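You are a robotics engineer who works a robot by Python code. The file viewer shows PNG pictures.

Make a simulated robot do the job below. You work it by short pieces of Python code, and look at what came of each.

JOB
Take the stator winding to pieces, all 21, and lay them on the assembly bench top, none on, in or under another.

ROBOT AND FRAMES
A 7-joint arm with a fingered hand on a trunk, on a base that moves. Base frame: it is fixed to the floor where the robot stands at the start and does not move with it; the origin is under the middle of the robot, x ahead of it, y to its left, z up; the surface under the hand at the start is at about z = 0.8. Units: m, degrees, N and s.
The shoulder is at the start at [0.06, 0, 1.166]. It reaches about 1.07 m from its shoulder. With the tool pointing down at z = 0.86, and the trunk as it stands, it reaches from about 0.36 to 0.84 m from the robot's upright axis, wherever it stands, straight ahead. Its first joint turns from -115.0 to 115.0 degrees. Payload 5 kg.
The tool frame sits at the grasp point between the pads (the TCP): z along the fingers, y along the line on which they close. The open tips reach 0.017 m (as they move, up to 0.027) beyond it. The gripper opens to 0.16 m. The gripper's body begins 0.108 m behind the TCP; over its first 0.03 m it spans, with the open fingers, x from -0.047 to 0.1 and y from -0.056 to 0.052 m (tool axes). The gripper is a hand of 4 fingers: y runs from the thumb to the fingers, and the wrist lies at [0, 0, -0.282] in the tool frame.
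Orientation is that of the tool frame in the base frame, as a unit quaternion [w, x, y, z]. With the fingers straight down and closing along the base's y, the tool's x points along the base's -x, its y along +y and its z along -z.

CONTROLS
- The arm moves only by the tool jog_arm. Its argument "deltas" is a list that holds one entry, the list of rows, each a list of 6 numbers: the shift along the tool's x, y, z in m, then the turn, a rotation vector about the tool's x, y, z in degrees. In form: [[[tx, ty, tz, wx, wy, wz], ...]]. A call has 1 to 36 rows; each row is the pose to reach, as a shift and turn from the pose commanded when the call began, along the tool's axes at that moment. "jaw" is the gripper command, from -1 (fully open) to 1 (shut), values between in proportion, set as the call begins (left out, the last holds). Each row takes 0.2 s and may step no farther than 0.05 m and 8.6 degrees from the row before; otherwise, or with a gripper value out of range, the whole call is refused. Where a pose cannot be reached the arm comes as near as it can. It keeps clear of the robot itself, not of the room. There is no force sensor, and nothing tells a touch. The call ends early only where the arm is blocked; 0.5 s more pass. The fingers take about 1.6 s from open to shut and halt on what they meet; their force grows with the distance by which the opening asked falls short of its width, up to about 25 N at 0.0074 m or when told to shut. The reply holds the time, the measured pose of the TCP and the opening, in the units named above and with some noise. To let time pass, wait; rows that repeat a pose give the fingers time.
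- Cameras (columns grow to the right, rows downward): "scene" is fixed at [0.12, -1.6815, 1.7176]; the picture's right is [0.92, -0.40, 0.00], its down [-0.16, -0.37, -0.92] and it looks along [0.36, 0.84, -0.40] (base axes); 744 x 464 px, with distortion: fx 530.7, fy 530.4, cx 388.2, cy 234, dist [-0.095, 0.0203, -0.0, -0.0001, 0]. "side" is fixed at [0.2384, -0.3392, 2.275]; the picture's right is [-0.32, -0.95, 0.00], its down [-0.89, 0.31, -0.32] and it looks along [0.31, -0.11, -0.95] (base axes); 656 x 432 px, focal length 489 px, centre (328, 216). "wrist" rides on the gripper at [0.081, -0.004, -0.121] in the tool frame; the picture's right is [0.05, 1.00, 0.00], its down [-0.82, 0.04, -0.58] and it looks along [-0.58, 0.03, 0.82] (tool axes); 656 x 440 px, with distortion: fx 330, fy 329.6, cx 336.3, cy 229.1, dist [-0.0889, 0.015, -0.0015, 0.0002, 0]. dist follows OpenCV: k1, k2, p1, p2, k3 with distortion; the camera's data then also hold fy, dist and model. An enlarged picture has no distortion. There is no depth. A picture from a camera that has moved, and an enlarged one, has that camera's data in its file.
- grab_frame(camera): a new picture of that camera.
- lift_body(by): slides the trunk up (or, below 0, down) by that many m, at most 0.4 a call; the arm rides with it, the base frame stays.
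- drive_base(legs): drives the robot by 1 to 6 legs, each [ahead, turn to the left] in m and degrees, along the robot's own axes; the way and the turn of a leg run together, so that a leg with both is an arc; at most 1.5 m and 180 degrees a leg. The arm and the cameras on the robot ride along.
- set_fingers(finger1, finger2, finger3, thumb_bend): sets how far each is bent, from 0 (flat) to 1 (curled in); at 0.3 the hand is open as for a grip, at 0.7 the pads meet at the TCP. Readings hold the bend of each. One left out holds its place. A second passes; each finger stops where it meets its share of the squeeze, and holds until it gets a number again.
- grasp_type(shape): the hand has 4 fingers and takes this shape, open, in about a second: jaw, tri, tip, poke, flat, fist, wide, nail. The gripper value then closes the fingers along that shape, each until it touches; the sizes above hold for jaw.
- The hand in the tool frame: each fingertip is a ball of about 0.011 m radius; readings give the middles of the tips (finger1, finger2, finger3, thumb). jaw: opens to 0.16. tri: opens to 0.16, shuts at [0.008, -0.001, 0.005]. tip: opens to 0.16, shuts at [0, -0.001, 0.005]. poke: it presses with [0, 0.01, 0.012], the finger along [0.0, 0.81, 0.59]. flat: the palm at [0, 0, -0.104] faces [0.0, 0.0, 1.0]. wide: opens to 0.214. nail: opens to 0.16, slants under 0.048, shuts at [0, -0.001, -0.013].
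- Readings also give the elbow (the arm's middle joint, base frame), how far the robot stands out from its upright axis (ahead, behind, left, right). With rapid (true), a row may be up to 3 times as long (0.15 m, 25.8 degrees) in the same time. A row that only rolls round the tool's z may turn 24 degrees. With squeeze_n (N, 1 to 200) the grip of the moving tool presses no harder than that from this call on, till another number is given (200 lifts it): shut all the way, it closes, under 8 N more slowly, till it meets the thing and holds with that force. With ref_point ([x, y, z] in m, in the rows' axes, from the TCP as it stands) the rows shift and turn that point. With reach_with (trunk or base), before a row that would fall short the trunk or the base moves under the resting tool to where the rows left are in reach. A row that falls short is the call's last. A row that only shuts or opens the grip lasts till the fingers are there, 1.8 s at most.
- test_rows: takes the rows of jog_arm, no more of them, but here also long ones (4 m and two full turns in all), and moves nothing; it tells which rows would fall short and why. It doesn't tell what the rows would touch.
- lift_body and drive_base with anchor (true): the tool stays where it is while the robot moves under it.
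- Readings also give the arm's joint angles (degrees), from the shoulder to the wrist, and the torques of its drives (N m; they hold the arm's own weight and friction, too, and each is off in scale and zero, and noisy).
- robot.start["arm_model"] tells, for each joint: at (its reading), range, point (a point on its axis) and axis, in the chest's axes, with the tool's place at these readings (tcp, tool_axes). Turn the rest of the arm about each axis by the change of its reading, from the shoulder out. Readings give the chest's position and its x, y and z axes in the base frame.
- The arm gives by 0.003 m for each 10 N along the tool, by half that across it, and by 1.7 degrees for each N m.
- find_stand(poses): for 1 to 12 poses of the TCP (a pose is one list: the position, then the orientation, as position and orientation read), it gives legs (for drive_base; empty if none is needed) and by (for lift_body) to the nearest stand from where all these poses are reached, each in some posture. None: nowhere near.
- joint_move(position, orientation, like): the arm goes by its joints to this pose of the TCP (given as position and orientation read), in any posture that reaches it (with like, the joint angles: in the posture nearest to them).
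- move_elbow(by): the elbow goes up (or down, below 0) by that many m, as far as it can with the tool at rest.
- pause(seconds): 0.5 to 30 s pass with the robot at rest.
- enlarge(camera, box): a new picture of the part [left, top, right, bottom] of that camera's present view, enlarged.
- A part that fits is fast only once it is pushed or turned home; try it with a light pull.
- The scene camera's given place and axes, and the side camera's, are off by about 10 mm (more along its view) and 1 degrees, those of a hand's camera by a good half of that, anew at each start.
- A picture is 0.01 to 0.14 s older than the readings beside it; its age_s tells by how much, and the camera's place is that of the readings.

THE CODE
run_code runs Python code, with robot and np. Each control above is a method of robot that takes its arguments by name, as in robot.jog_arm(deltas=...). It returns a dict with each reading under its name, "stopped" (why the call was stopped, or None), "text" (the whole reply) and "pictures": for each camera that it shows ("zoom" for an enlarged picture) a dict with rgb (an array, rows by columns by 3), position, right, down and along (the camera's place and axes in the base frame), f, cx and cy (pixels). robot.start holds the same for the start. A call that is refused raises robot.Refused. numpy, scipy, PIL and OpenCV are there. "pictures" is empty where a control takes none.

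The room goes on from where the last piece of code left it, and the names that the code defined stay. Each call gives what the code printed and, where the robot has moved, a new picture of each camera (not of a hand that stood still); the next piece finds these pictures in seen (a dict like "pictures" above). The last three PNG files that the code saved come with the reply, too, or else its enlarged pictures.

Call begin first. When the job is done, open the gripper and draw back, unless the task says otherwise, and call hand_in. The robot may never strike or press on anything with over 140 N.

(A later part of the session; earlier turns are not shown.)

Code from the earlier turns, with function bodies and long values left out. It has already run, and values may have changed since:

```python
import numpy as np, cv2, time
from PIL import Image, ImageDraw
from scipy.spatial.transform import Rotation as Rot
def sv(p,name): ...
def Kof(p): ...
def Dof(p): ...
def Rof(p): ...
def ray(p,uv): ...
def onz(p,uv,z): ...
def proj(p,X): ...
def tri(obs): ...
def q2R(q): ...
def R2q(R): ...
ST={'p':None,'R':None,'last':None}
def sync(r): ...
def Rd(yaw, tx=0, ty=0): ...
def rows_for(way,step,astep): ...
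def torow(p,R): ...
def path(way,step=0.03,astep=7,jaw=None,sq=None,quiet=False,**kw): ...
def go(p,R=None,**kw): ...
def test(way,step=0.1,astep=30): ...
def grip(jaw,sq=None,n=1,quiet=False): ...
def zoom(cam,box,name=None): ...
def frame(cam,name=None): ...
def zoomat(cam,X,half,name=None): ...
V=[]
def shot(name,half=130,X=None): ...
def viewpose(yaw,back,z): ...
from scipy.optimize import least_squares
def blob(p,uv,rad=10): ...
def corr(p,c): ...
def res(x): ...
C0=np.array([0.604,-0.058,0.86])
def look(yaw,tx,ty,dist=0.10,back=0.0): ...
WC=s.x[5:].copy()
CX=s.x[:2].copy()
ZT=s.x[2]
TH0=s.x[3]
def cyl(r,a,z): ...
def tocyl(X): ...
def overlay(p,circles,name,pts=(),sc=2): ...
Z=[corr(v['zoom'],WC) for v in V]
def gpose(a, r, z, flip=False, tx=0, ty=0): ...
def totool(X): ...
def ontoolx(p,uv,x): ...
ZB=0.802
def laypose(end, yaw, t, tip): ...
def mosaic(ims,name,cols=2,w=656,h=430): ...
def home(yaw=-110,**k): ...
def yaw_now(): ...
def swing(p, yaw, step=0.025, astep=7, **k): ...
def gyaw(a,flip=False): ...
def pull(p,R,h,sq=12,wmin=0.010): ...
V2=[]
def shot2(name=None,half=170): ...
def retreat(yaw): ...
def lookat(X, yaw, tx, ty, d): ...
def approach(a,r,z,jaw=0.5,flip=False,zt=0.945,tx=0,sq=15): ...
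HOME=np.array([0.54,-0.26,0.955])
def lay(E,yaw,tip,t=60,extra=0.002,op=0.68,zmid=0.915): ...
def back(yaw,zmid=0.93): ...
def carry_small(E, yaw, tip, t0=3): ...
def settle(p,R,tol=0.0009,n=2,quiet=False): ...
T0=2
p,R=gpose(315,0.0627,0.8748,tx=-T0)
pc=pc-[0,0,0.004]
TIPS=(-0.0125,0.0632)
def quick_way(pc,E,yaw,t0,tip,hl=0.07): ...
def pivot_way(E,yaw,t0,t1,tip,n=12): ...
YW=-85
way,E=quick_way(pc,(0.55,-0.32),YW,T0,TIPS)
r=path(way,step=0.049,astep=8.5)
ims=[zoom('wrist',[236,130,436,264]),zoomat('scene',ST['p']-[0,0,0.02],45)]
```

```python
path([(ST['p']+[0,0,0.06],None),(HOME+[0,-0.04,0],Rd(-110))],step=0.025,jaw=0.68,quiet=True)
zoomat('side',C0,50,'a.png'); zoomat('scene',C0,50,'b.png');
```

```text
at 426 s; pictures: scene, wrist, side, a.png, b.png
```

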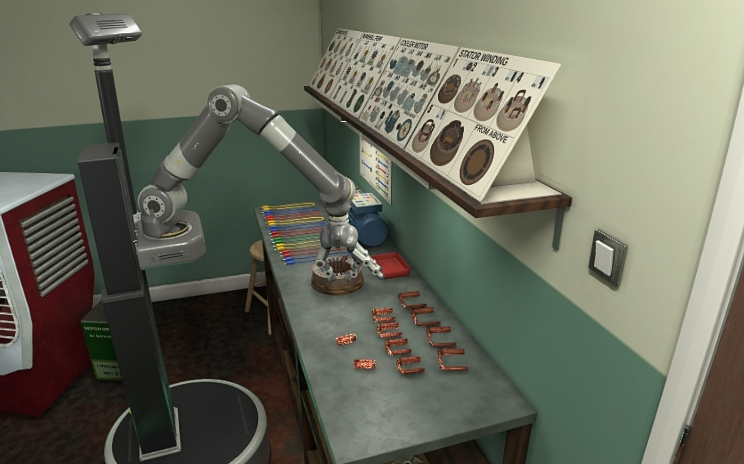

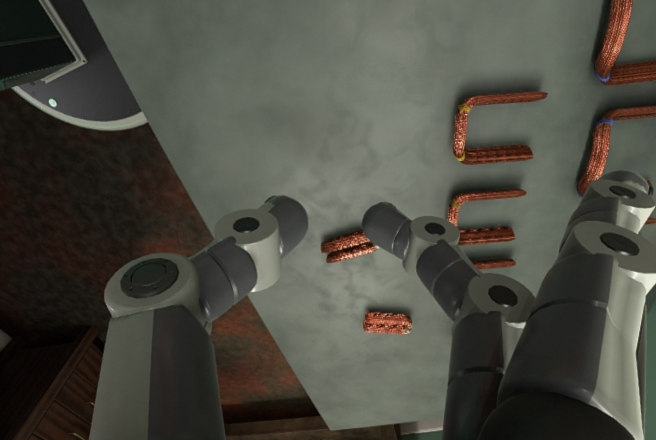

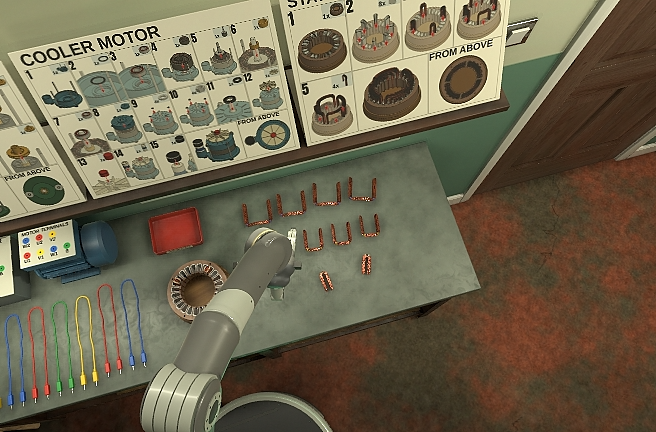

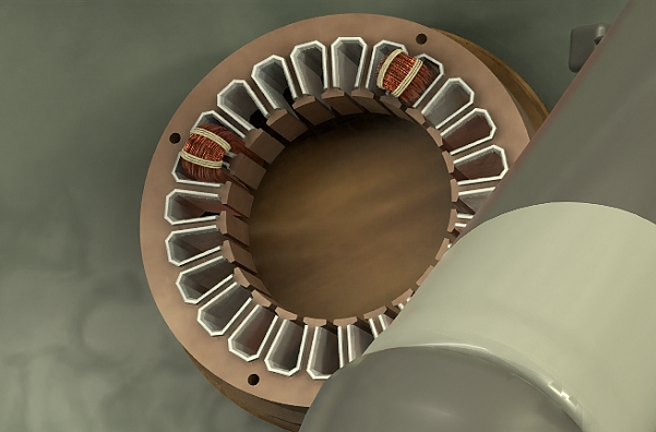

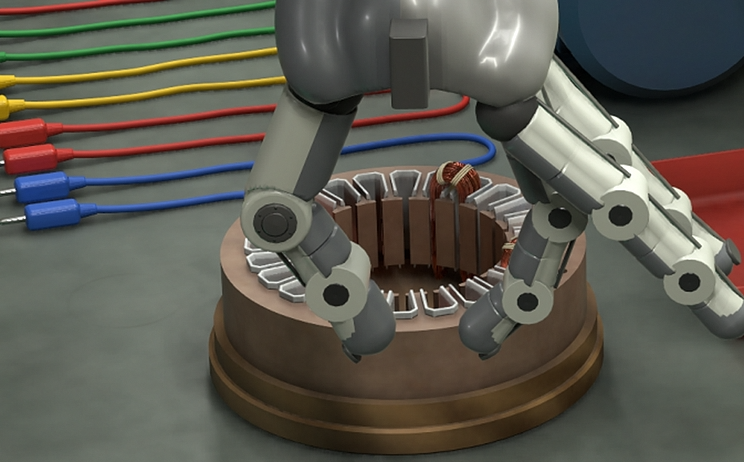

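```python
T0=6; TIPS=(-0.0165,0.0618)
def small_grip(a):
    p,R=gpose(a,0.0627,0.8743,tx=-T0)
    swing([p[0],p[1],0.93],gyaw(a),jaw=0.68,sq=15,quiet=True)
    path([(p+[0,0,0.02],R,0.015),(p+[0,0,0.004],R,0.004)],quiet=True); pc=settle(p+[0,0,0.004],R)
    pc=pc-[0,0,0.004]; go(pc,R,step=0.002,quiet=True); r=robot.pause(seconds=0.5); print(r['position'],p)
    ims=[zoom('wrist',[281,180,391,254])]
    r=grip(1,sq=11); ims+=[zoom('wrist',[281,180,391,254])]; mosaic(ims,'g.png')
    assert r['fingertips'][1][1]<0.021 and r['width']>0.011
    r=path([(pc+[0,0,0.012],R,0.003),(pc+[0,0,0.036],R,0.006)]); assert r['width']>0.011
    return pc,R
pc,R=small_grip(315)
way,E=quick_way(pc,(0.55,-0.32),YW,T0,TIPS)
way=[(pc+[0,0,h],R) for h in (0.043,0.051,0.060,0.068,0.072)]+way[8:]
r=path(way,step=0.049,astep=8.5)
ims=[zoom('wrist',[236,130,436,264]),zoomat('scene',ST['p']-[0,0,0.02],45)]
mosaic(ims,'a.png')
```

```text
settled, err mm [-1.9 -0.9  0.9] cmd offset [-0.2 -1.1  1.1]
[0.6527, -0.0994, 0.8814] [ 0.6519 -0.0991  0.8794]
grip w 0.0137 bend [0.12, 0.68, 0.11, 0.66] tips [[0.0296, 0.1114, -0.0041], [0.0, 0.0164, 0.0053], [-0.0297, 0.1145, -0.0063], [0.0001, -0.0191, 0.0035]] pos [0.6529, -0.0994, 0.8815] None
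at [ 0.6513 -0.1013  0.9157] err mm [-0.5 -1.  -0.8] 0.14 deg w 0.0 j [-2.0, 39.2, -13.4, 97.1, -4.0, 46.1, 14.6]
Traceback (most recent call last):
  File "code50", line 12, in <module>
    pc,R=small_grip(315)
         ~~~~~~~~~~^^^^^
  File "code50", line 10, in small_grip
    r=path([(pc+[0,0,0.012],R,0.003),(pc+[0,0,0.036],R,0.006)]); assert r['width']>0.011
                                                                        ^^^^^^^^^^^^^^^^
AssertionError
at 438 s; pictures: scene, wrist, side, g.png
```

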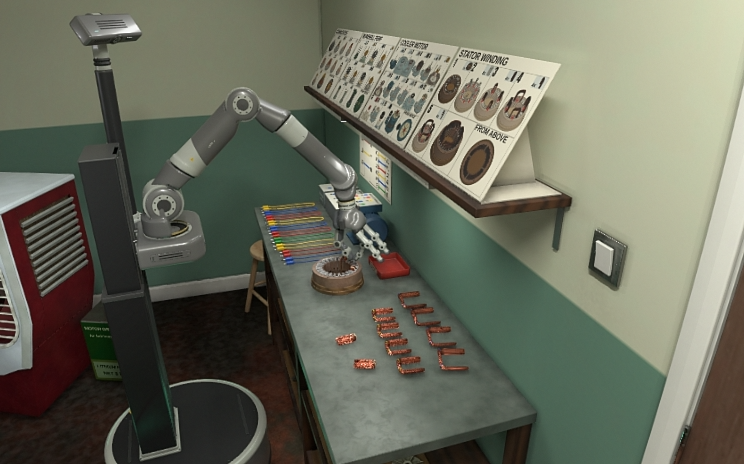

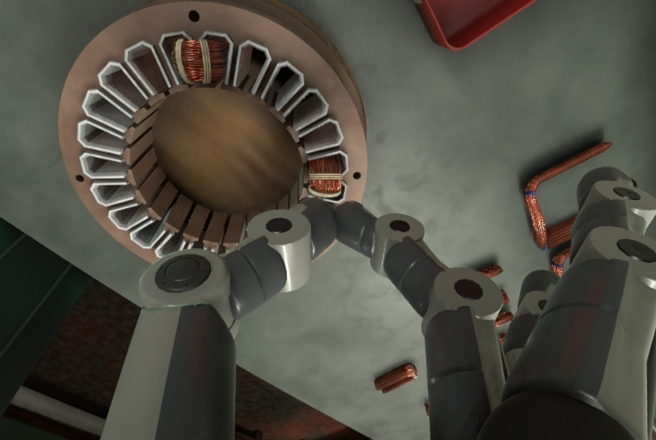

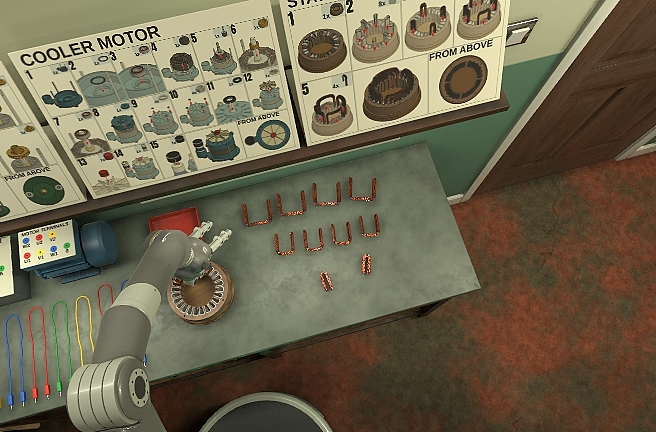

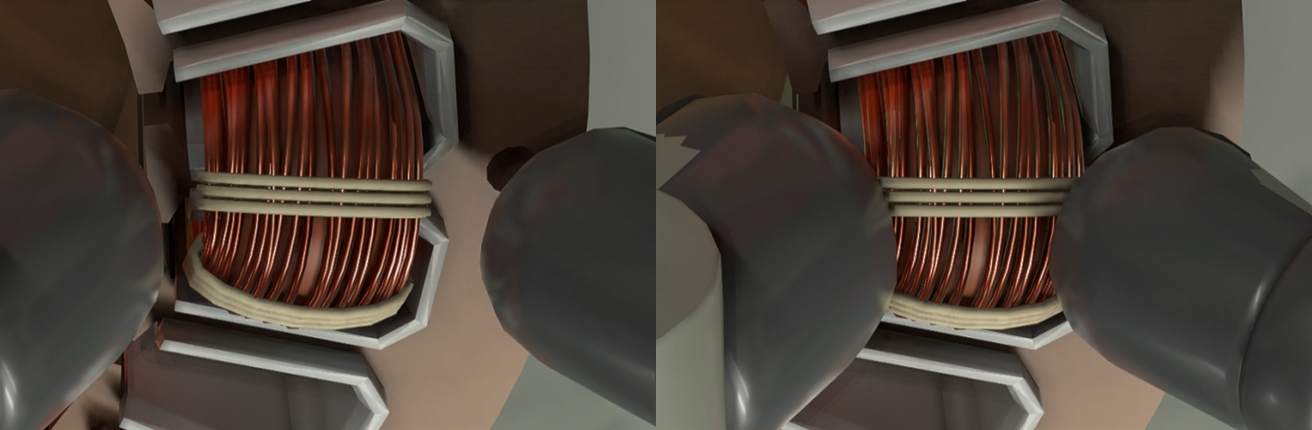

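```python
from scipy.ndimage import map_coordinates, gaussian_filter
# camera in the tool frame (nominal mean of readings, then my fitted correction)
Rtc0=Rot.from_matrix([v['mR'].T@Rof(v['zoom']) for v in V]).mean().as_matrix()
ptc0=np.mean([v['mR'].T@(v['zoom']['position']-v['mp']) for v in V],0)
Rtc=Rtc0@Rot.from_rotvec(WC[:3]).as_matrix(); ptc=ptc0+Rtc0@WC[3:]
print(ptc0,ptc)
RIM=0.088; RH=0.0825
def cyls(r,a,z):
    t=np.radians(np.asarray(a)+TH0); return np.c_[CX[0]+r*np.cos(t),CX[1]+r*np.sin(t),np.full(len(t),z)]
def vfit(z,name=None,free_r=False):
    img=gaussian_filter(np.asarray(z['rgb']).astype(float),(0.8,0.8,0)); H_,W_=img.shape[:2]
    A=np.arange(0,360,2.0); x=np.zeros(7)
    for srch in (9,4,2.5):
        q=corr(z,x[:6]); uv=proj(q,cyls(RIM+x[6],A,ZT)); uo=proj(q,cyls(RIM+x[6],A+0.2,ZT))-uv
        n=np.c_[uo[:,1],-uo[:,0]]; n/=np.linalg.norm(n,axis=1)[:,None]
        n*=np.sign(((proj(q,cyls(RIM+0.002,A,ZT))-proj(q,cyls(RIM,A,ZT)))*n).sum(1))[:,None]
        s_=np.arange(-srch-1,srch+1.01,0.25); pts=uv[:,None,:]+s_[None,:,None]*n[:,None,:]
        prof=np.stack([map_coordinates(img[...,c],[pts[...,1],pts[...,0]],order=3,mode='nearest') for c in range(3)],-1)
        g=np.linalg.norm(prof[:,8:]-prof[:,:-8],axis=2); k=g.argmax(1); off=s_[4:-4][k]
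        ins=prof[np.arange(len(A)),np.maximum(k-4,0)]
        ok=(uv[:,0]>12)&(uv[:,0]<W_-12)&(uv[:,1]>12)&(uv[:,1]<H_-12)&(g.max(1)>10)&(k>0)&(k<g.shape[1]-1)&(ins[:,0]>ins[:,2]*1.17)&(ins[:,0]>ins[:,1]*1.08)
        e=uv+off[:,None]*n
        hs=[]
        for a in (45,135,225,315):
            h=proj(q,cyl(RH,a,ZT))
            if 14<h[0]<W_-14 and 14<h[1]<H_-14:
                rad=int(max(9,0.0036*z['f']/np.linalg.norm(cyl(RH,a,ZT)-q['position'])))
                u,v=int(h[0]),int(h[1]); sub=img[max(0,v-rad):v+rad+1,max(0,u-rad):u+rad+1].reshape(-1,3); med=np.median(sub,0)
                if med[0]>1.17*med[2] and sub.mean(1).min()<0.55*med.mean():
                    b=blob(z,h,rad); hs.append((a,b))
        def f(y):
            q=corr(z,y[:6]); rr=((proj(q,cyls(RIM+y[6],A[ok],ZT))-e[ok])*n[ok]).sum(1)/0.5
            hh=[(proj(q,cyl(RH,a,ZT))-b)/0.4 for a,b in hs]
            return np.r_[rr,np.ravel(hh),y[:3]/0.005,y[3:6]/0.003,y[6]/(0.002 if free_r else 1e-6)]
        sol=least_squares(f,x,loss='soft_l1',x_scale=[.005]*3+[.001]*3+[1e-4]); x=sol.x
    q=corr(z,x[:6]); Rt=Rof(q)@Rtc.T; pt=q['position']-Rt@ptc
    if name:
        im=Image.fromarray(np.asarray(z['rgb'])); d=ImageDraw.Draw(im)
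        for u,v in e[ok]: d.point((u,v),fill='cyan')
        for a,b in hs: d.point(tuple(b),fill='yellow')
        im.save(name)
    return dict(p=pt,R=Rt,cam=q,n=int(ok.sum()),nh=len(hs),rms=float(np.median(abs(sol.fun[:ok.sum()]))*0.5),dr=x[6],hres=sol.fun[ok.sum():-7]*0.4)
def vpose(name=None,**k):
    return vfit(corr(zoom('wrist',[0,0,460,330]),WC),name,**k)
grip(0.68,sq=15,quiet=True)
for i in range(2):
    v=vpose('a.png',free_r=(i==0)); print(v['p'],ST['last']['position'],ST['p'],v['n'],v['nh'],v['rms'],v['dr'],v['hres'],np.degrees(Rot.from_matrix(ST['R'].T@v['R']).as_rotvec()))
for z in [V2[0],Z[6],Z[3],Z[1]]:
    v=vfit(z,free_r=True); print(v['dr'],v['n'],v['nh'],v['rms'],v['hres'],v['cam']['position']-z['position'])
```

```text
[ 0.0812 -0.0039 -0.1214] [ 0.0905 -0.0018 -0.1286]
[ 0.6523 -0.1008  0.9162] [0.6511, -0.1004, 0.9158] [ 0.6518 -0.1003  0.9165] 146 3 0.006630852355764218 0.0005366937207446711 [-0.0066  0.0286 -0.0486 -0.0153 -0.0008 -0.0522] [ 0.0429  0.0218 -0.0451]
[ 0.6517 -0.101   0.9152] [0.6511, -0.1004, 0.9158] [ 0.6518 -0.1003  0.9165] 146 3 0.0059798381889504815 1.7803244957435585e-08 [-0.1767 -1.5635 -1.2188 -0.0766  0.9713  0.001 ] [ 0.0356  0.0198 -0.0705]
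0.0008599967963037847 143 4 0.004395751244195063 [ 0.0408  0.7059 -0.3458 -0.0597  0.4046  0.3913 -0.1134  0.1054] [ 0.0005 -0.0013  0.0006]
0.002322826952998325 180 4 0.008499666566080512 [0.1603 0.1555 1.2324 0.9037 0.0817 1.0238 0.6559 1.1145] [ 0.0011 -0.0014  0.0056]
0.0006769186392610943 163 2 0.24896295274674904 [-0.0236  0.3226  2.2495  0.1605] [0.0008 0.0001 0.0006]
0.0005194590756479007 155 2 0.2446206225251782 [-0.2209 -0.3507  0.3163 -0.2509] [0.0031 0.0001 0.0013]
at 439 s; pictures: scene, wrist, side, a.png
```

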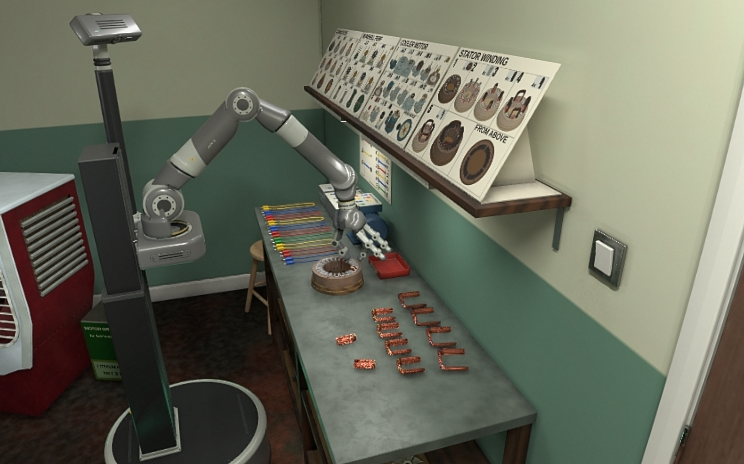

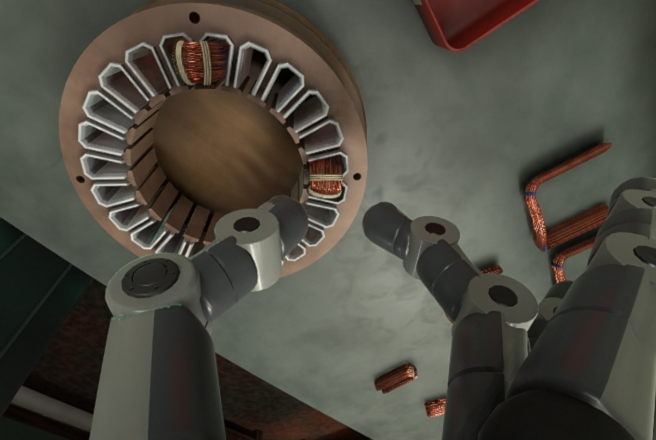

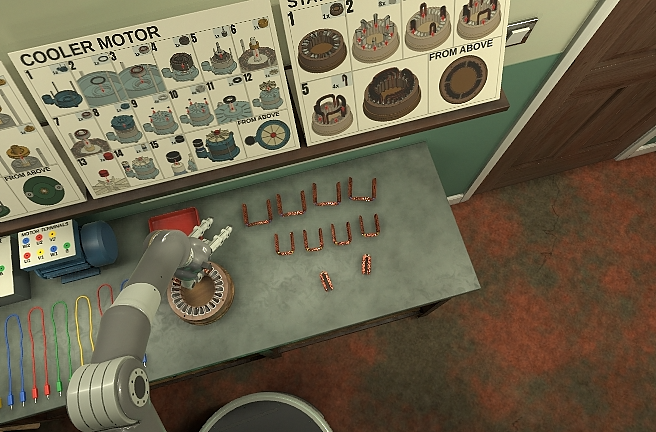

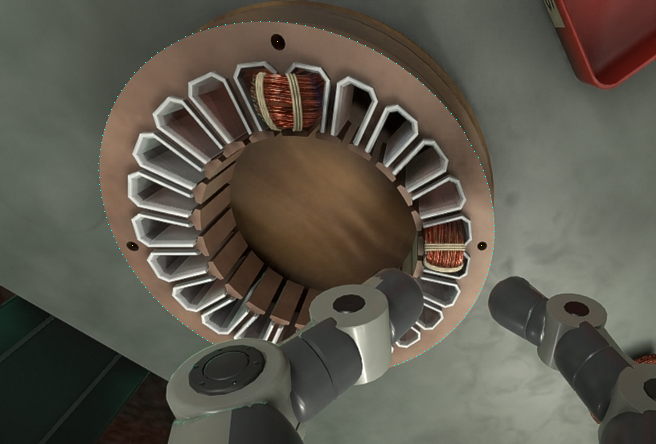

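```python
RIM=0.08854
def vsettle(p,R,tol=(0.0008,0.0008,0.0005),n=4,gain=0.9,verbose=True,zfree=False):
    for i in range(n+1):
        ST['last']=robot.pause(seconds=0.5); v=vpose(); e=v['p']-p
        if verbose: print(' v-err',np.round(e*1000,1),'read-err',np.round((np.array(ST['last']['position'])-p)*1000,1),'cmd',np.round((ST['p']-p)*1000,1),v['n'],v['nh'])
        assert v['n']>60 and np.linalg.norm(e)<0.008
        if zfree: e[2]=0
        if (abs(e)<np.array(tol)).all() or i==n: break
        go(ST['p']-gain*e,R,quiet=True)
    return ST['p'].copy(),v
p,R=gpose(315,0.0622,0.8742,tx=-T0)
path([(p+[0,0,0.02],R,0.015),(p+[0,0,0.004],R,0.004)],quiet=True)
pc,v=vsettle(p+[0,0,0.004],R,n=2)
go(pc-[0,0,0.004],R,step=0.002,quiet=True)
pc,v=vsettle(p,R,n=3); print(p,ST['last']['fingertips'])
zoom('wrist',[281,180,391,254],'a.png');
```

```text
v-err [-0.2  0.6 -0.2] read-err [-0.9  0.7  0. ] cmd [0. 0. 0.] 149 4
 v-err [ 1.4  1.6 -0.5] read-err [0.6 1.9 0.4] cmd [0. 0. 0.] 150 3
 v-err [ 0.6 -0.9  0.6] read-err [-1.3  0.3  0.6] cmd [-1.3 -1.4  0.4] 149 4
 v-err [-0.2 -0.4  0.5] read-err [-0.5 -0.2  0.8] cmd [-1.8 -0.6 -0.1] 149 3
[ 0.6515 -0.0988  0.8793] [[0.0303, 0.1254, -0.0152], [-0.0005, 0.0233, 0.0059], [-0.0295, 0.1217, -0.0119], [0.0005, -0.0258, 0.0038]]
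at 444 s; pictures: scene, wrist, side, a.png
```

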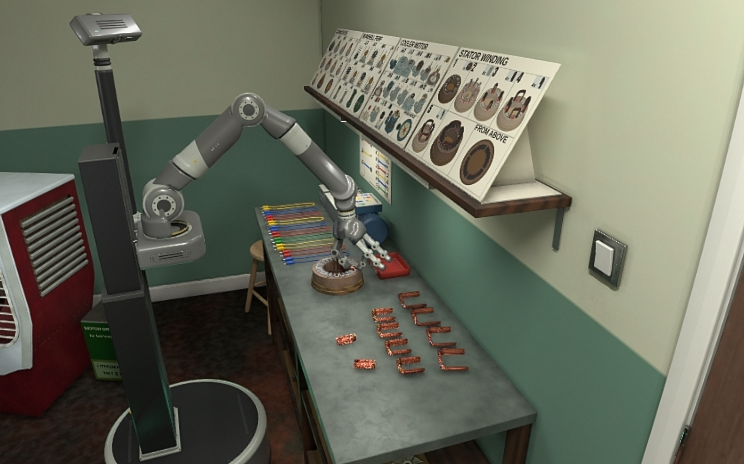

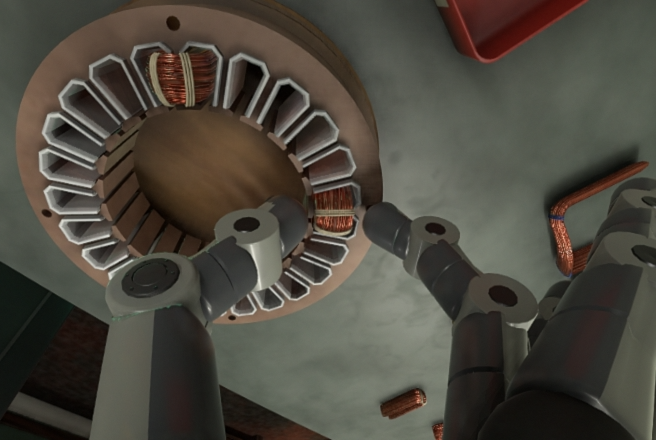

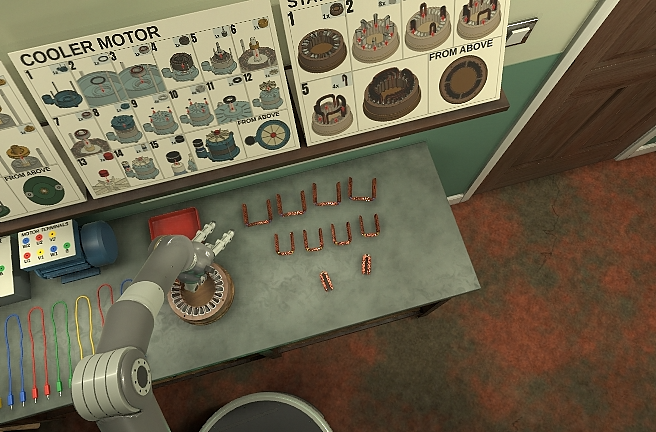

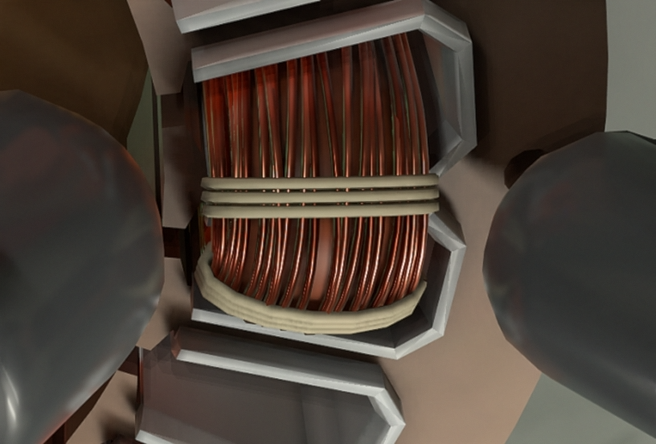

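```python
p,R=gpose(315,0.0622,0.8733,tx=-T0)
go(ST['p']-[0,0,0.0013],R,quiet=True)
pc,v=vsettle(p,R,n=3,gain=0.7); print(p,ST['last']['fingertips'])
ims=[zoom('wrist',[281,180,391,254])]
r=grip(1,sq=11); ims+=[zoom('wrist',[281,180,391,254])]
assert r['fingertips'][1][1]<0.021 and r['width']>0.011
r=path([(pc+[0,0,0.012],R,0.003),(pc+[0,0,0.036],R,0.006)]); assert r['width']>0.011
ims+=[zoom('wrist',[281,180,391,254])]; mosaic(ims,'g.png',cols=3,w=500,h=336)
way,E=quick_way(pc,(0.55,-0.32),YW,T0,(-0.0165,0.0608))
way=[(pc+[0,0,h],R) for h in (0.043,0.051,0.060,0.068,0.072)]+way[8:]
r=path(way,step=0.049,astep=8.5)
ims=[zoom('wrist',[236,130,436,264]),zoomat('scene',ST['p']-[0,0,0.02],45)]
mosaic(ims,'a.png')
```

```text
v-err [-0.1 -0.5 -0.5] read-err [-0.1  0.2 -0.3] cmd [-1.8 -0.6 -0.5] 149 3
[ 0.6515 -0.0988  0.8784] [[0.0303, 0.1254, -0.0152], [-0.0005, 0.0233, 0.0059], [-0.0295, 0.1217, -0.0119], [0.0005, -0.0258, 0.0038]]
grip w 0.0146 bend [0.11, 0.67, 0.11, 0.67] tips [[0.0298, 0.1141, -0.0061], [-0.0007, 0.017, 0.0063], [-0.0304, 0.1143, -0.0077], [-0.0003, -0.0178, 0.0035]] pos [0.6514, -0.0984, 0.8782] None
at [ 0.6499 -0.0992  0.9141] err mm [0.2 0.2 0.2] 0.21 deg w 0.0146 j [-2.2, 39.2, -13.4, 97.6, -3.8, 45.6, 14.9]
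at [ 0.5608 -0.3185  0.8636] err mm [0.8 0.6 0.4] 0.21 deg w 0.0147 j [36.3, 43.3, 2.6, 98.1, -6.6, 39.7, -52.4]
at 452 s; pictures: scene, wrist, side, g.png, a.png
```

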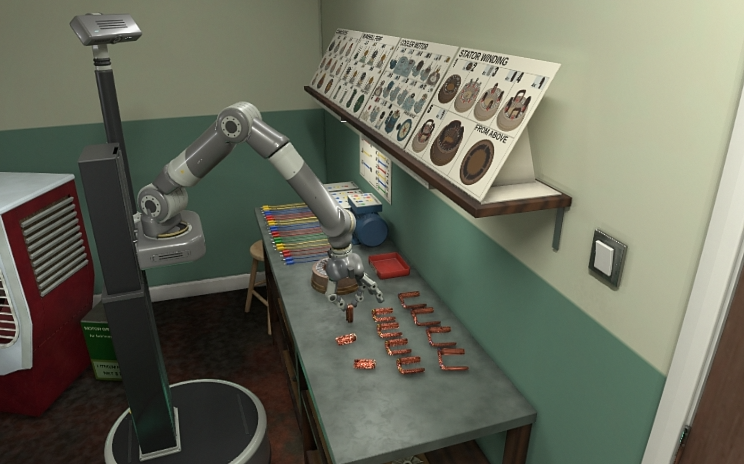

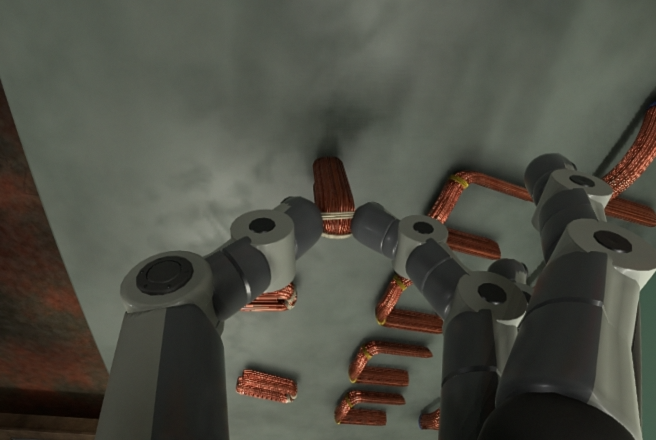

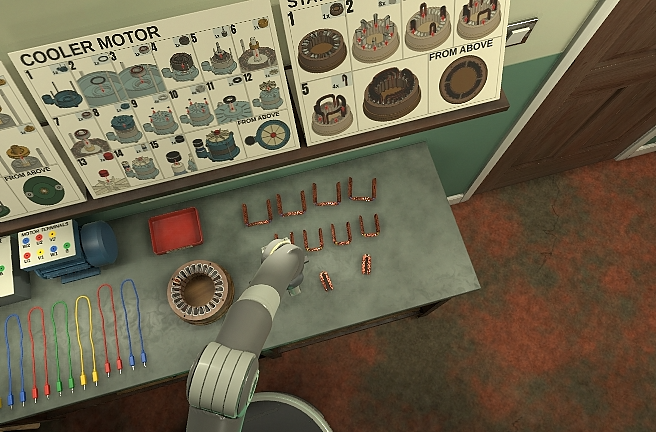

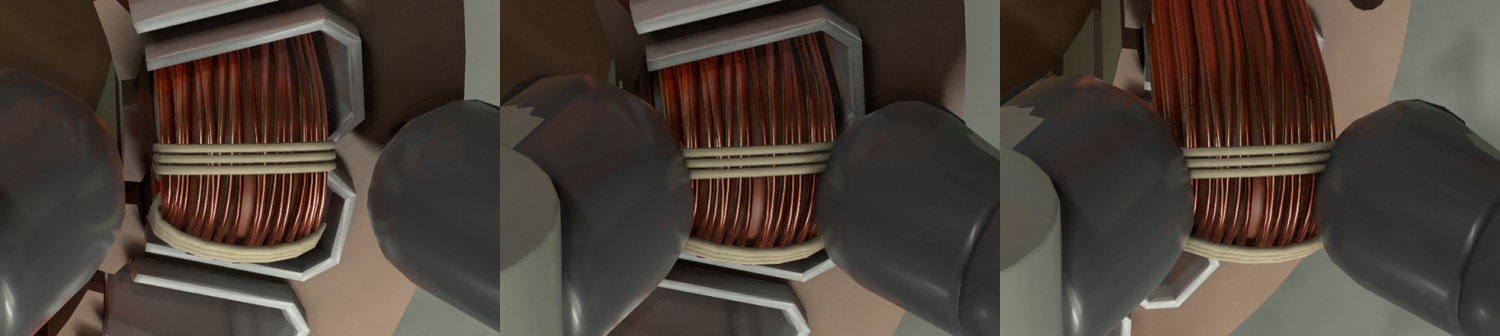

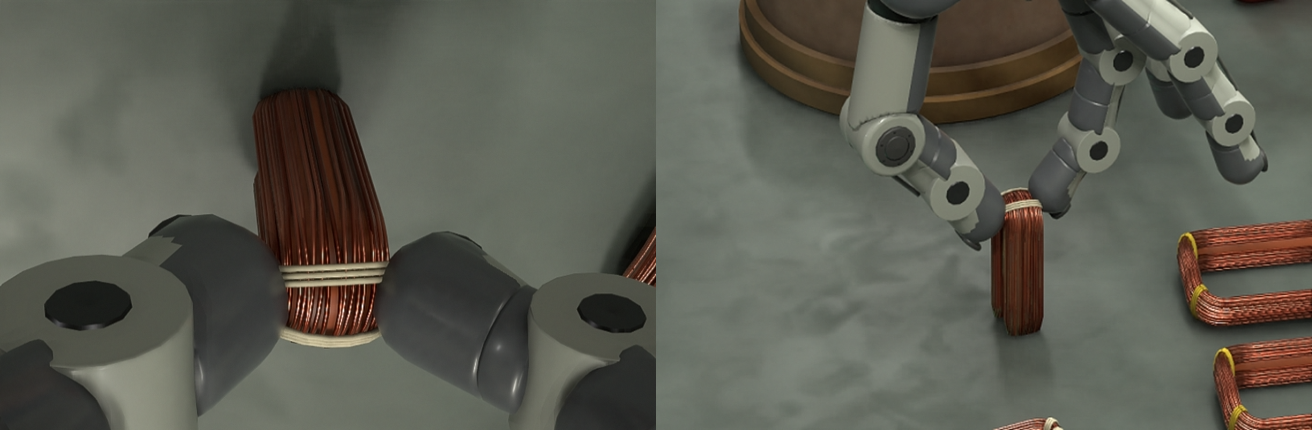

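```python
TIPS=(-0.0155,0.0608)
r=path(pivot_way(E,YW,T0,55,TIPS),step=0.049,astep=8.5); print(r['elbow'])
ims=[zoom('wrist',[186,100,486,300]),zoomat('scene',ST['p']-[0,0,0.02],45)]
grip(0.72,quiet=True)
ims+=[zoom('wrist',[186,100,486,300]),zoomat('scene',ST['p']-[0,0,0.02],45)]
mosaic(ims,'a.png')
```

```text
at [ 0.5078 -0.3239  0.8488] err mm [-1.4 -0.3  0.2] 0.24 deg w 0.015 j [110.5, 76.7, 56.5, 123.8, -6.5, -6.5, -84.1]
[-0.0409, -0.3687, 1.2369]
at 456 s; pictures: scene, wrist, side, a.png
```

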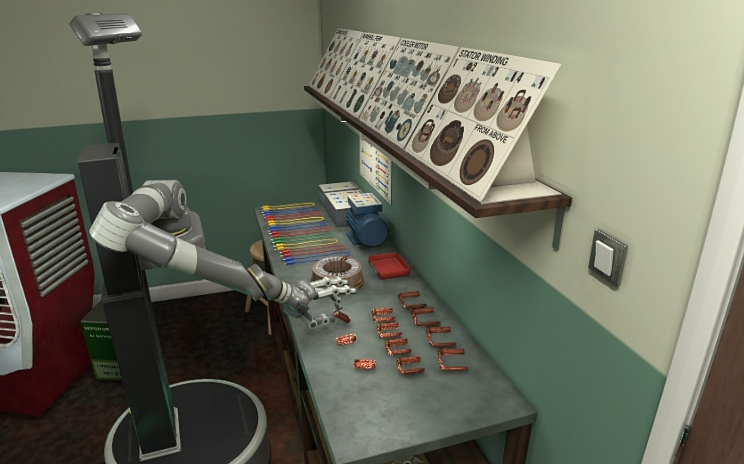

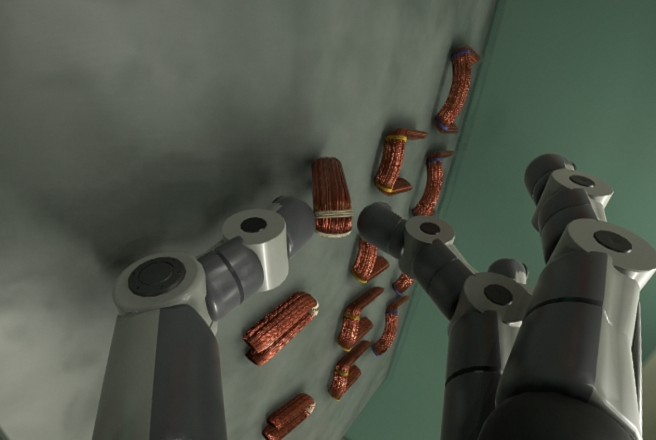

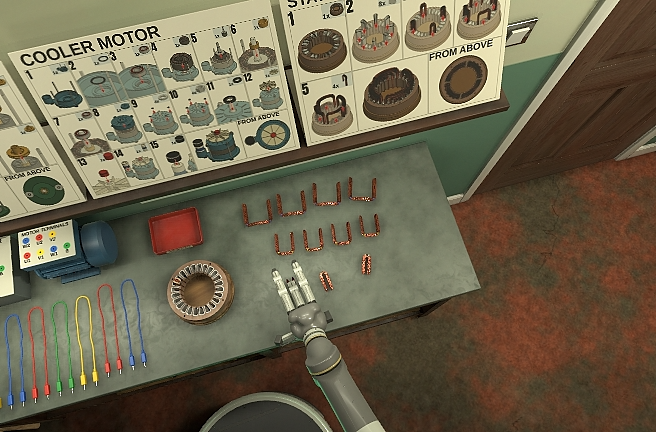

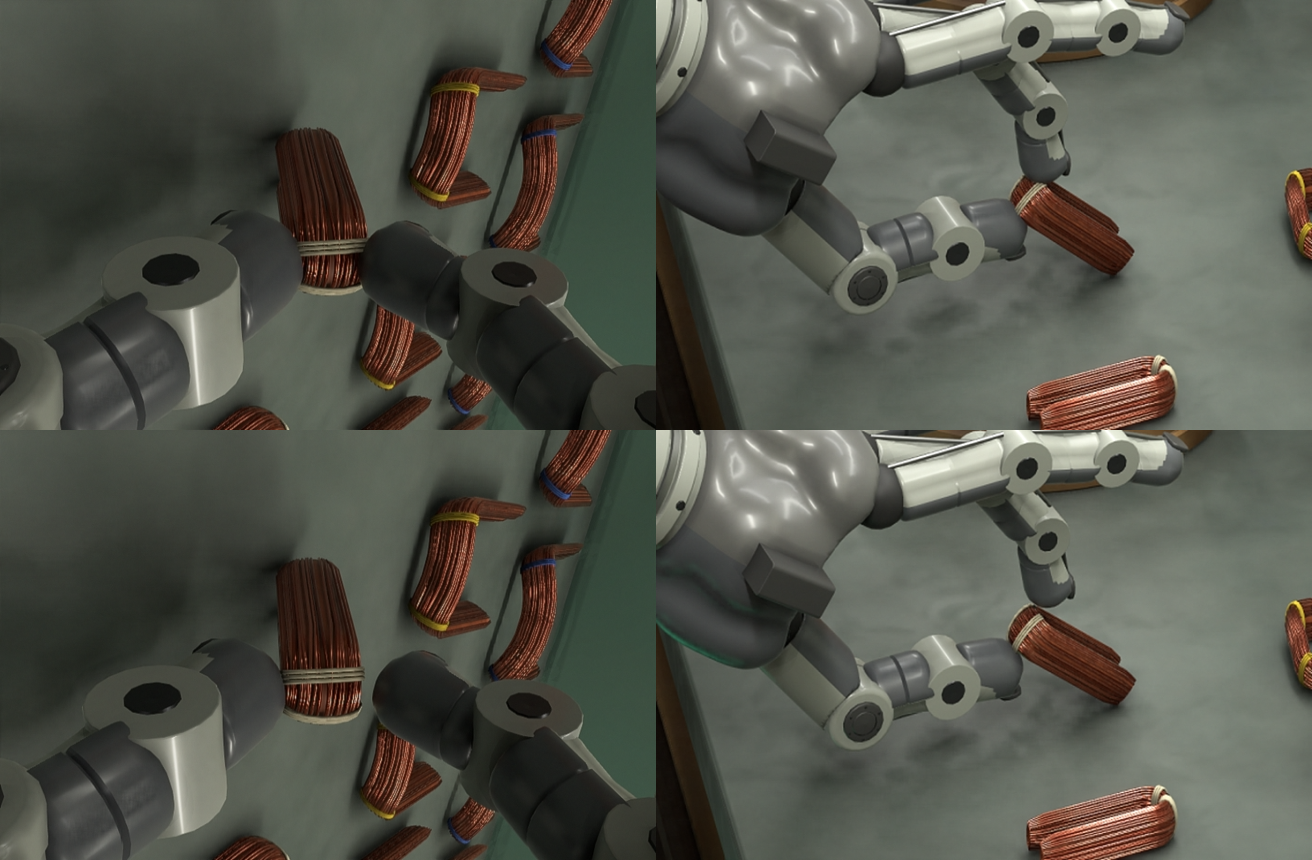

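```python
def ease_out(yaw,t,down=0.007):
    p0=ST['p'].copy(); h=np.array([np.cos(np.radians(yaw+90)),np.sin(np.radians(yaw+90)),0])
    path([(p0-h*0.005-[0,0,down],Rd(yaw,-t+3),0.002),(p0-h*0.018-[0,0,down],Rd(yaw,-t+7),0.002),(p0-h*0.028-[0,0,down-0.004],Rd(yaw,-t+11),0.004),(p0-h*0.028+[0,0,0.05],Rd(yaw,-t+25),0.015)],astep=4)
ease_out(YW,55)
path([(HOME,Rd(-90))],step=0.025,astep=5)
def small_pos(a):
    p,R=gpose(a,0.0622,0.8733,tx=-T0)
    swing([p[0],p[1],0.93],gyaw(a),jaw=0.68,sq=15,quiet=True)
    path([(p+[0,0,0.02],R,0.015),(p+[0,0,0.005],R,0.004)],quiet=True)
    pc,v=vsettle(p+[0,0,0.005],R,n=2)
    go(pc-[0,0,0.005],R,step=0.002,quiet=True)
    pc,v=vsettle(p,R,n=4,gain=0.7); print(p,ST['last']['fingertips'])
    return pc,R
pc,R=small_pos(45)
zoom('wrist',[281,180,391,254],'a.png');
YW=-80
way,E=quick_way(pc,(0.565,-0.245),YW,T0,(-0.0165,0.0608))
way=[(pc+[0,0,h],R) for h in (0.043,0.051,0.060,0.068,0.072)]+way[8:]
for w_ in way: print(w_[0])
test(way+pivot_way(E,YW,T0,50,TIPS));
```

```text
at [ 0.4801 -0.3272  0.8975] err mm [-1.2 -1.2 -1.1] 0.19 deg w 0.0226 j [86.1, 39.6, 40.9, 123.3, 5.5, 10.3, -70.9]
at [ 0.5401 -0.2612  0.9538] err mm [ 0.1 -1.2 -1.2] 0.41 deg w 0.0227 j [31.6, 31.5, 4.0, 102.5, -17.3, 53.6, -39.8]
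 v-err [ 0.2 -0.   0.1] read-err [-0.2 -1.7  0. ] cmd [0. 0. 0.] 148 4
 v-err [ 0.9  0.7 -0.3] read-err [ 0.2 -0.2 -0.4] cmd [0. 0. 0.] 148 4
 v-err [ 0.8  0.6 -0.3] read-err [ 0.2 -0.2 -0.4] cmd [-0.6 -0.5  0.2] 148 4
 v-err [-0.5  0.2 -0.3] read-err [-1.2 -0.4 -0.7] cmd [-1.2 -0.9  0.4] 149 3
[ 0.645  -0.0104  0.8784] [[0.0302, 0.123, -0.015], [-0.0001, 0.0224, 0.0061], [-0.0295, 0.125, -0.0144], [0.0003, -0.0248, 0.0042]]
[ 0.6438 -0.0113  0.9218]
[ 0.6438 -0.0113  0.9298]
[ 0.6438 -0.0113  0.9388]
[ 0.6438 -0.0113  0.9468]
[ 0.6438 -0.0113  0.9508]
[ 0.6352 -0.0403  0.9508]
[ 0.6266 -0.0693  0.9508]
[ 0.618  -0.0983  0.9508]
[ 0.6093 -0.1273  0.9508]
[ 0.6007 -0.1563  0.9508]
[ 0.5921 -0.1853  0.9471]
[ 0.5835 -0.2143  0.9097]
[ 0.5749 -0.2433  0.8722]
[ 0.5749 -0.2433  0.8682]
[ 0.5749 -0.2433  0.8652]
[ 0.5749 -0.2433  0.8632]
every row is in reach
fingertips at the last pose, as now bent (base frame): [[0.591, -0.21, 0.957], [0.548, -0.248, 0.866], [0.602, -0.269, 0.957], [0.516, -0.253, 0.83]]
at 470 s; pictures: scene, wrist, side, a.png
```

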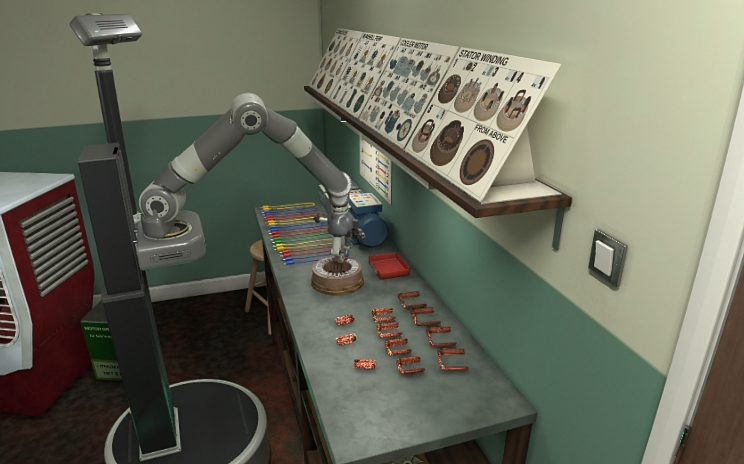

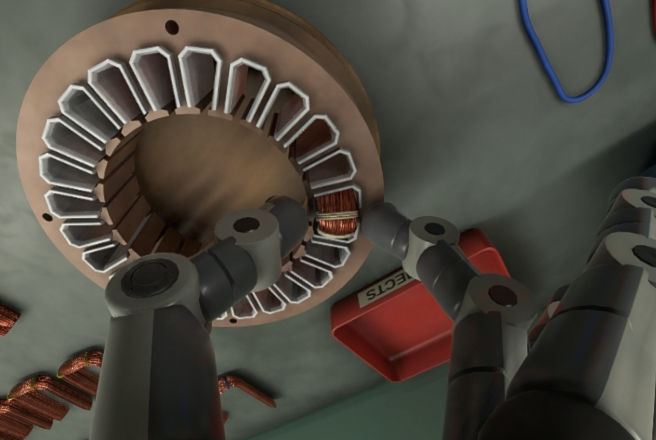

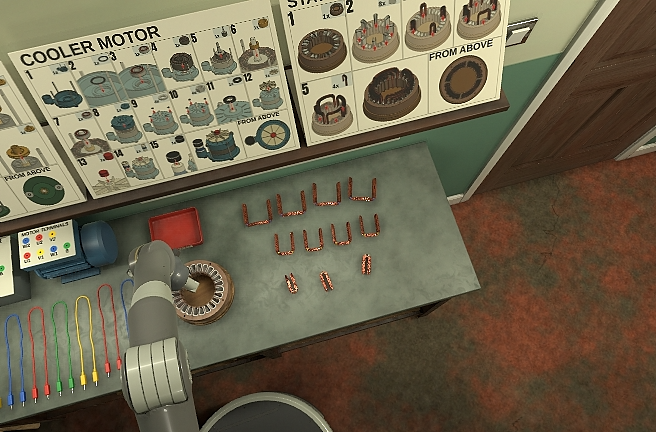

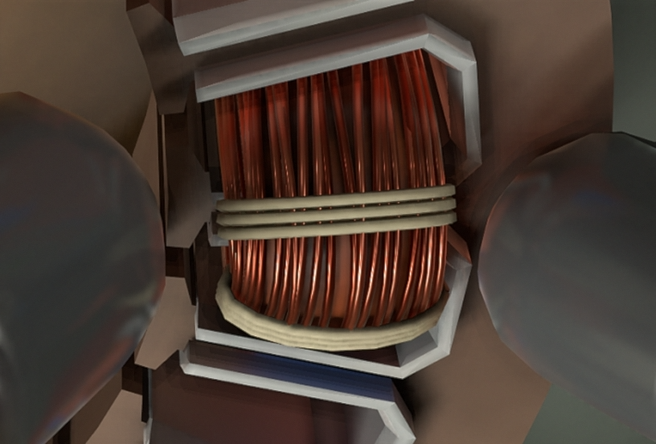

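```python
k=len(way)-4
way2=way[:k-1]+[(way[k-1][0]+[0,0,0.012],way[k-1][1]),(way[k][0]+[0,0,0.024],way[k][1]),(way[k][0]+[0,0,0.008],way[k][1])]+way[k:]
r=grip(1,sq=11)
assert r['fingertips'][1][1]<0.021 and r['width']>0.011
r=path([(pc+[0,0,0.012],R,0.003),(pc+[0,0,0.036],R,0.006)]); assert r['width']>0.011
r=path(way2,step=0.049,astep=8.5); assert r['width']>0.011
ims=[zoom('wrist',[236,130,436,264]),zoomat('scene',ST['p']-[0,0,0.02],45)]
r=path(pivot_way(E,YW,T0,52,TIPS),step=0.049,astep=8.5); print(r['elbow'])
grip(0.72,quiet=True)
ims+=[zoom('wrist',[186,100,486,300]),zoomat('scene',ST['p']-[0,0,0.02],45)]
mosaic(ims,'a.png')
```

```text
grip w 0.0142 bend [0.15, 0.67, 0.14, 0.67] tips [[0.0309, 0.1092, -0.0035], [-0.0008, 0.0174, 0.0065], [-0.0304, 0.1103, -0.0032], [0.0004, -0.018, 0.0037]] pos [0.6438, -0.0107, 0.8778] None
at [ 0.6435 -0.0108  0.9148] err mm [-0.3  0.5  0. ] 0.45 deg w 0.0144 j [17.7, 38.9, 18.9, 99.3, -23.4, 46.8, -56.1]
at [ 0.5751 -0.2422  0.8628] err mm [ 0.2  1.1 -0.4] 0.18 deg w 0.0144 j [33.3, 41.0, 8.0, 103.1, -12.3, 36.5, -44.2]
at [ 0.5278 -0.2519  0.8521] err mm [ 0.6 -0.2  1.5] 0.17 deg w 0.0143 j [100.6, 69.2, 53.4, 128.7, -15.2, -12.4, -65.6]
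[0.0233, -0.3664, 1.2857]
at 481 s; pictures: scene, wrist, side, a.png
```

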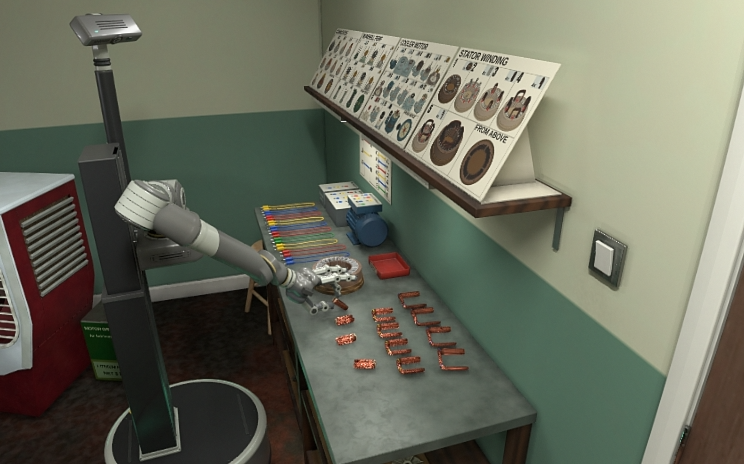

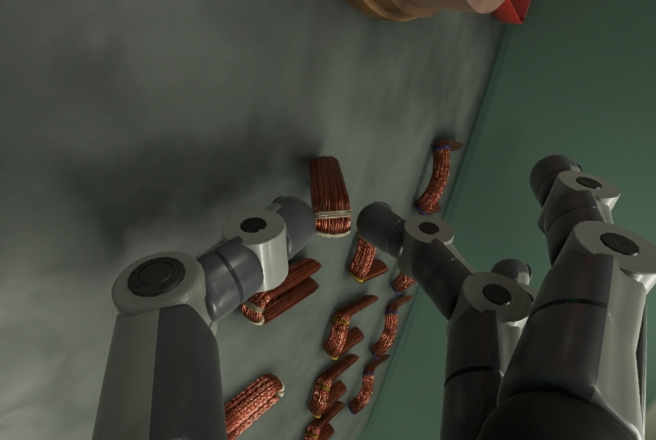

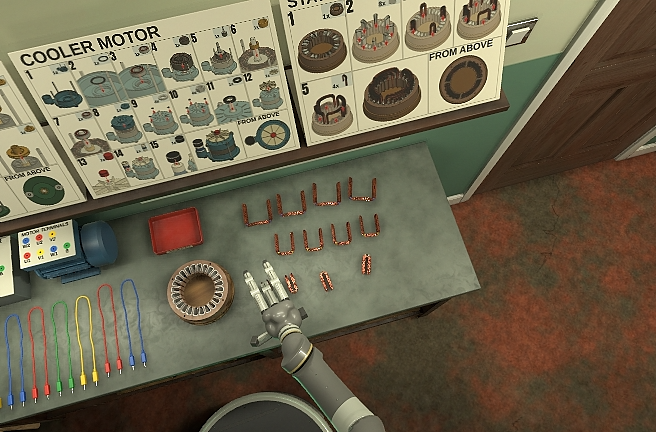

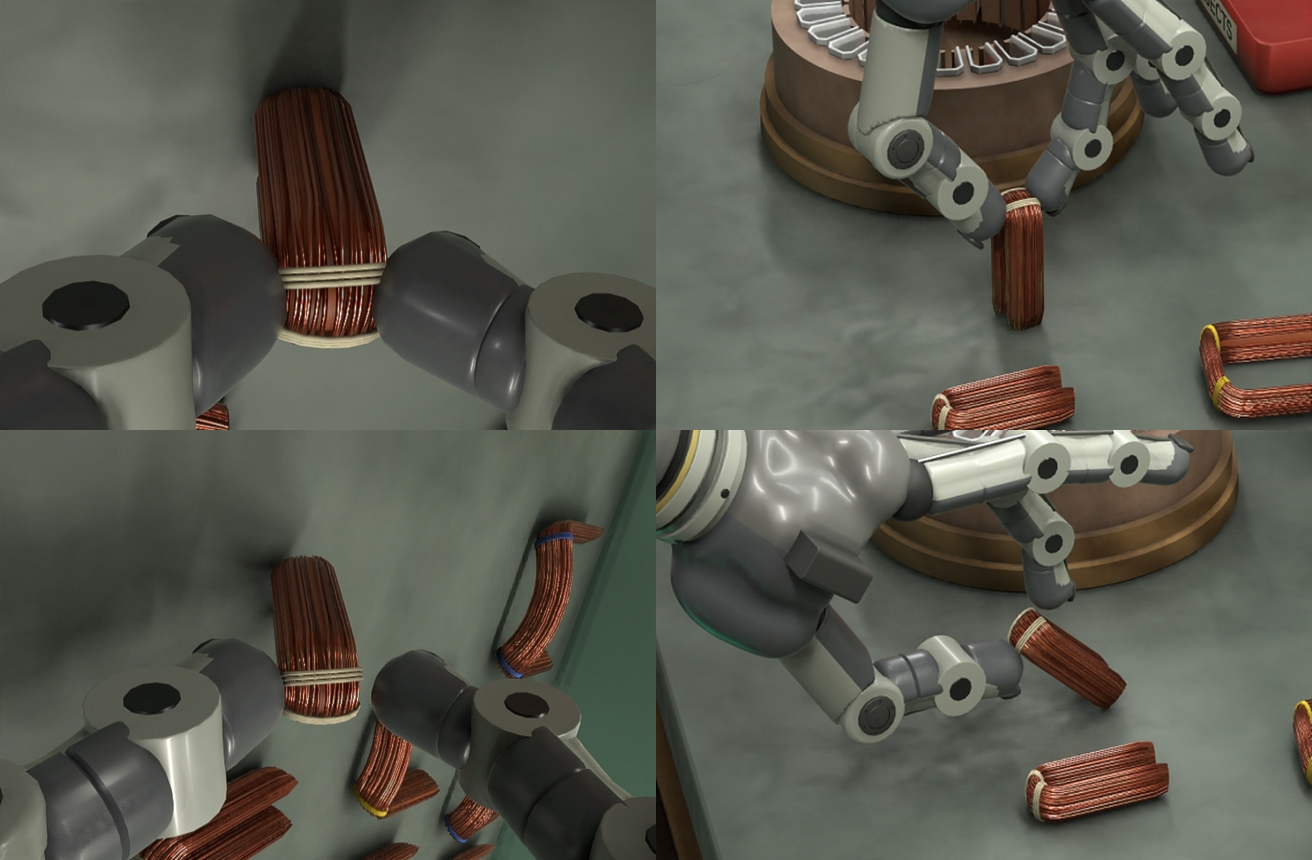

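```python
ease_out(YW,52,down=0.009)
path([(HOME,Rd(-90))],step=0.025,astep=5,jaw=-0.6)
C1=np.array([CX[0],CX[1],ZT])
pp,RR=lookat(C1,-90,0,35,0.21); print(pp)
go(pp,RR,astep=5)
TOP=[]
z=corr(zoomat('wrist',C1,225,'a.png'),WC); v=vfit(z); print(v['p']-pp,v['n'],v['nh'])
full=frame('wrist'); u0,v0=proj(corr(full,WC),C1); print(u0,v0)
tiles=[]
for dv in (-100,0,100):
    row=[]
    for du in (-75,75):
        t=zoom('wrist',[u0+du-75,v0+dv-50,u0+du+75,v0+dv+50]); TOP.append(t); row.append(np.asarray(t['rgb']))
    tiles.append(np.hstack(row))
sv(np.vstack(tiles),'b.png')
```

```text
at [ 0.4989 -0.2563  0.9   ] err mm [-0.7  0.2 -0.6] 0.27 deg w 0.0219 j [77.7, 35.8, 40.7, 126.8, -3.8, 10.0, -57.1]
at [ 0.5405 -0.2593  0.9558] err mm [0.5 0.7 0.8] 0.16 deg w 0.1276 j [38.6, 31.9, 12.9, 102.4, -23.7, 54.3, -35.6]
[ 0.6018 -0.0542  0.9279]
at [ 0.6006 -0.0509  0.9277] err mm [-1.2  3.3 -0.2] 0.26 deg w 0.1276 j [42.7, 46.7, 28.9, 95.8, -2.6, 64.4, -47.4]
[-0.0004  0.0038  0.0002] 177 4
337.653555257246 237.7944795200832
at 489 s; pictures: scene, wrist, side, a.png, b.png
```

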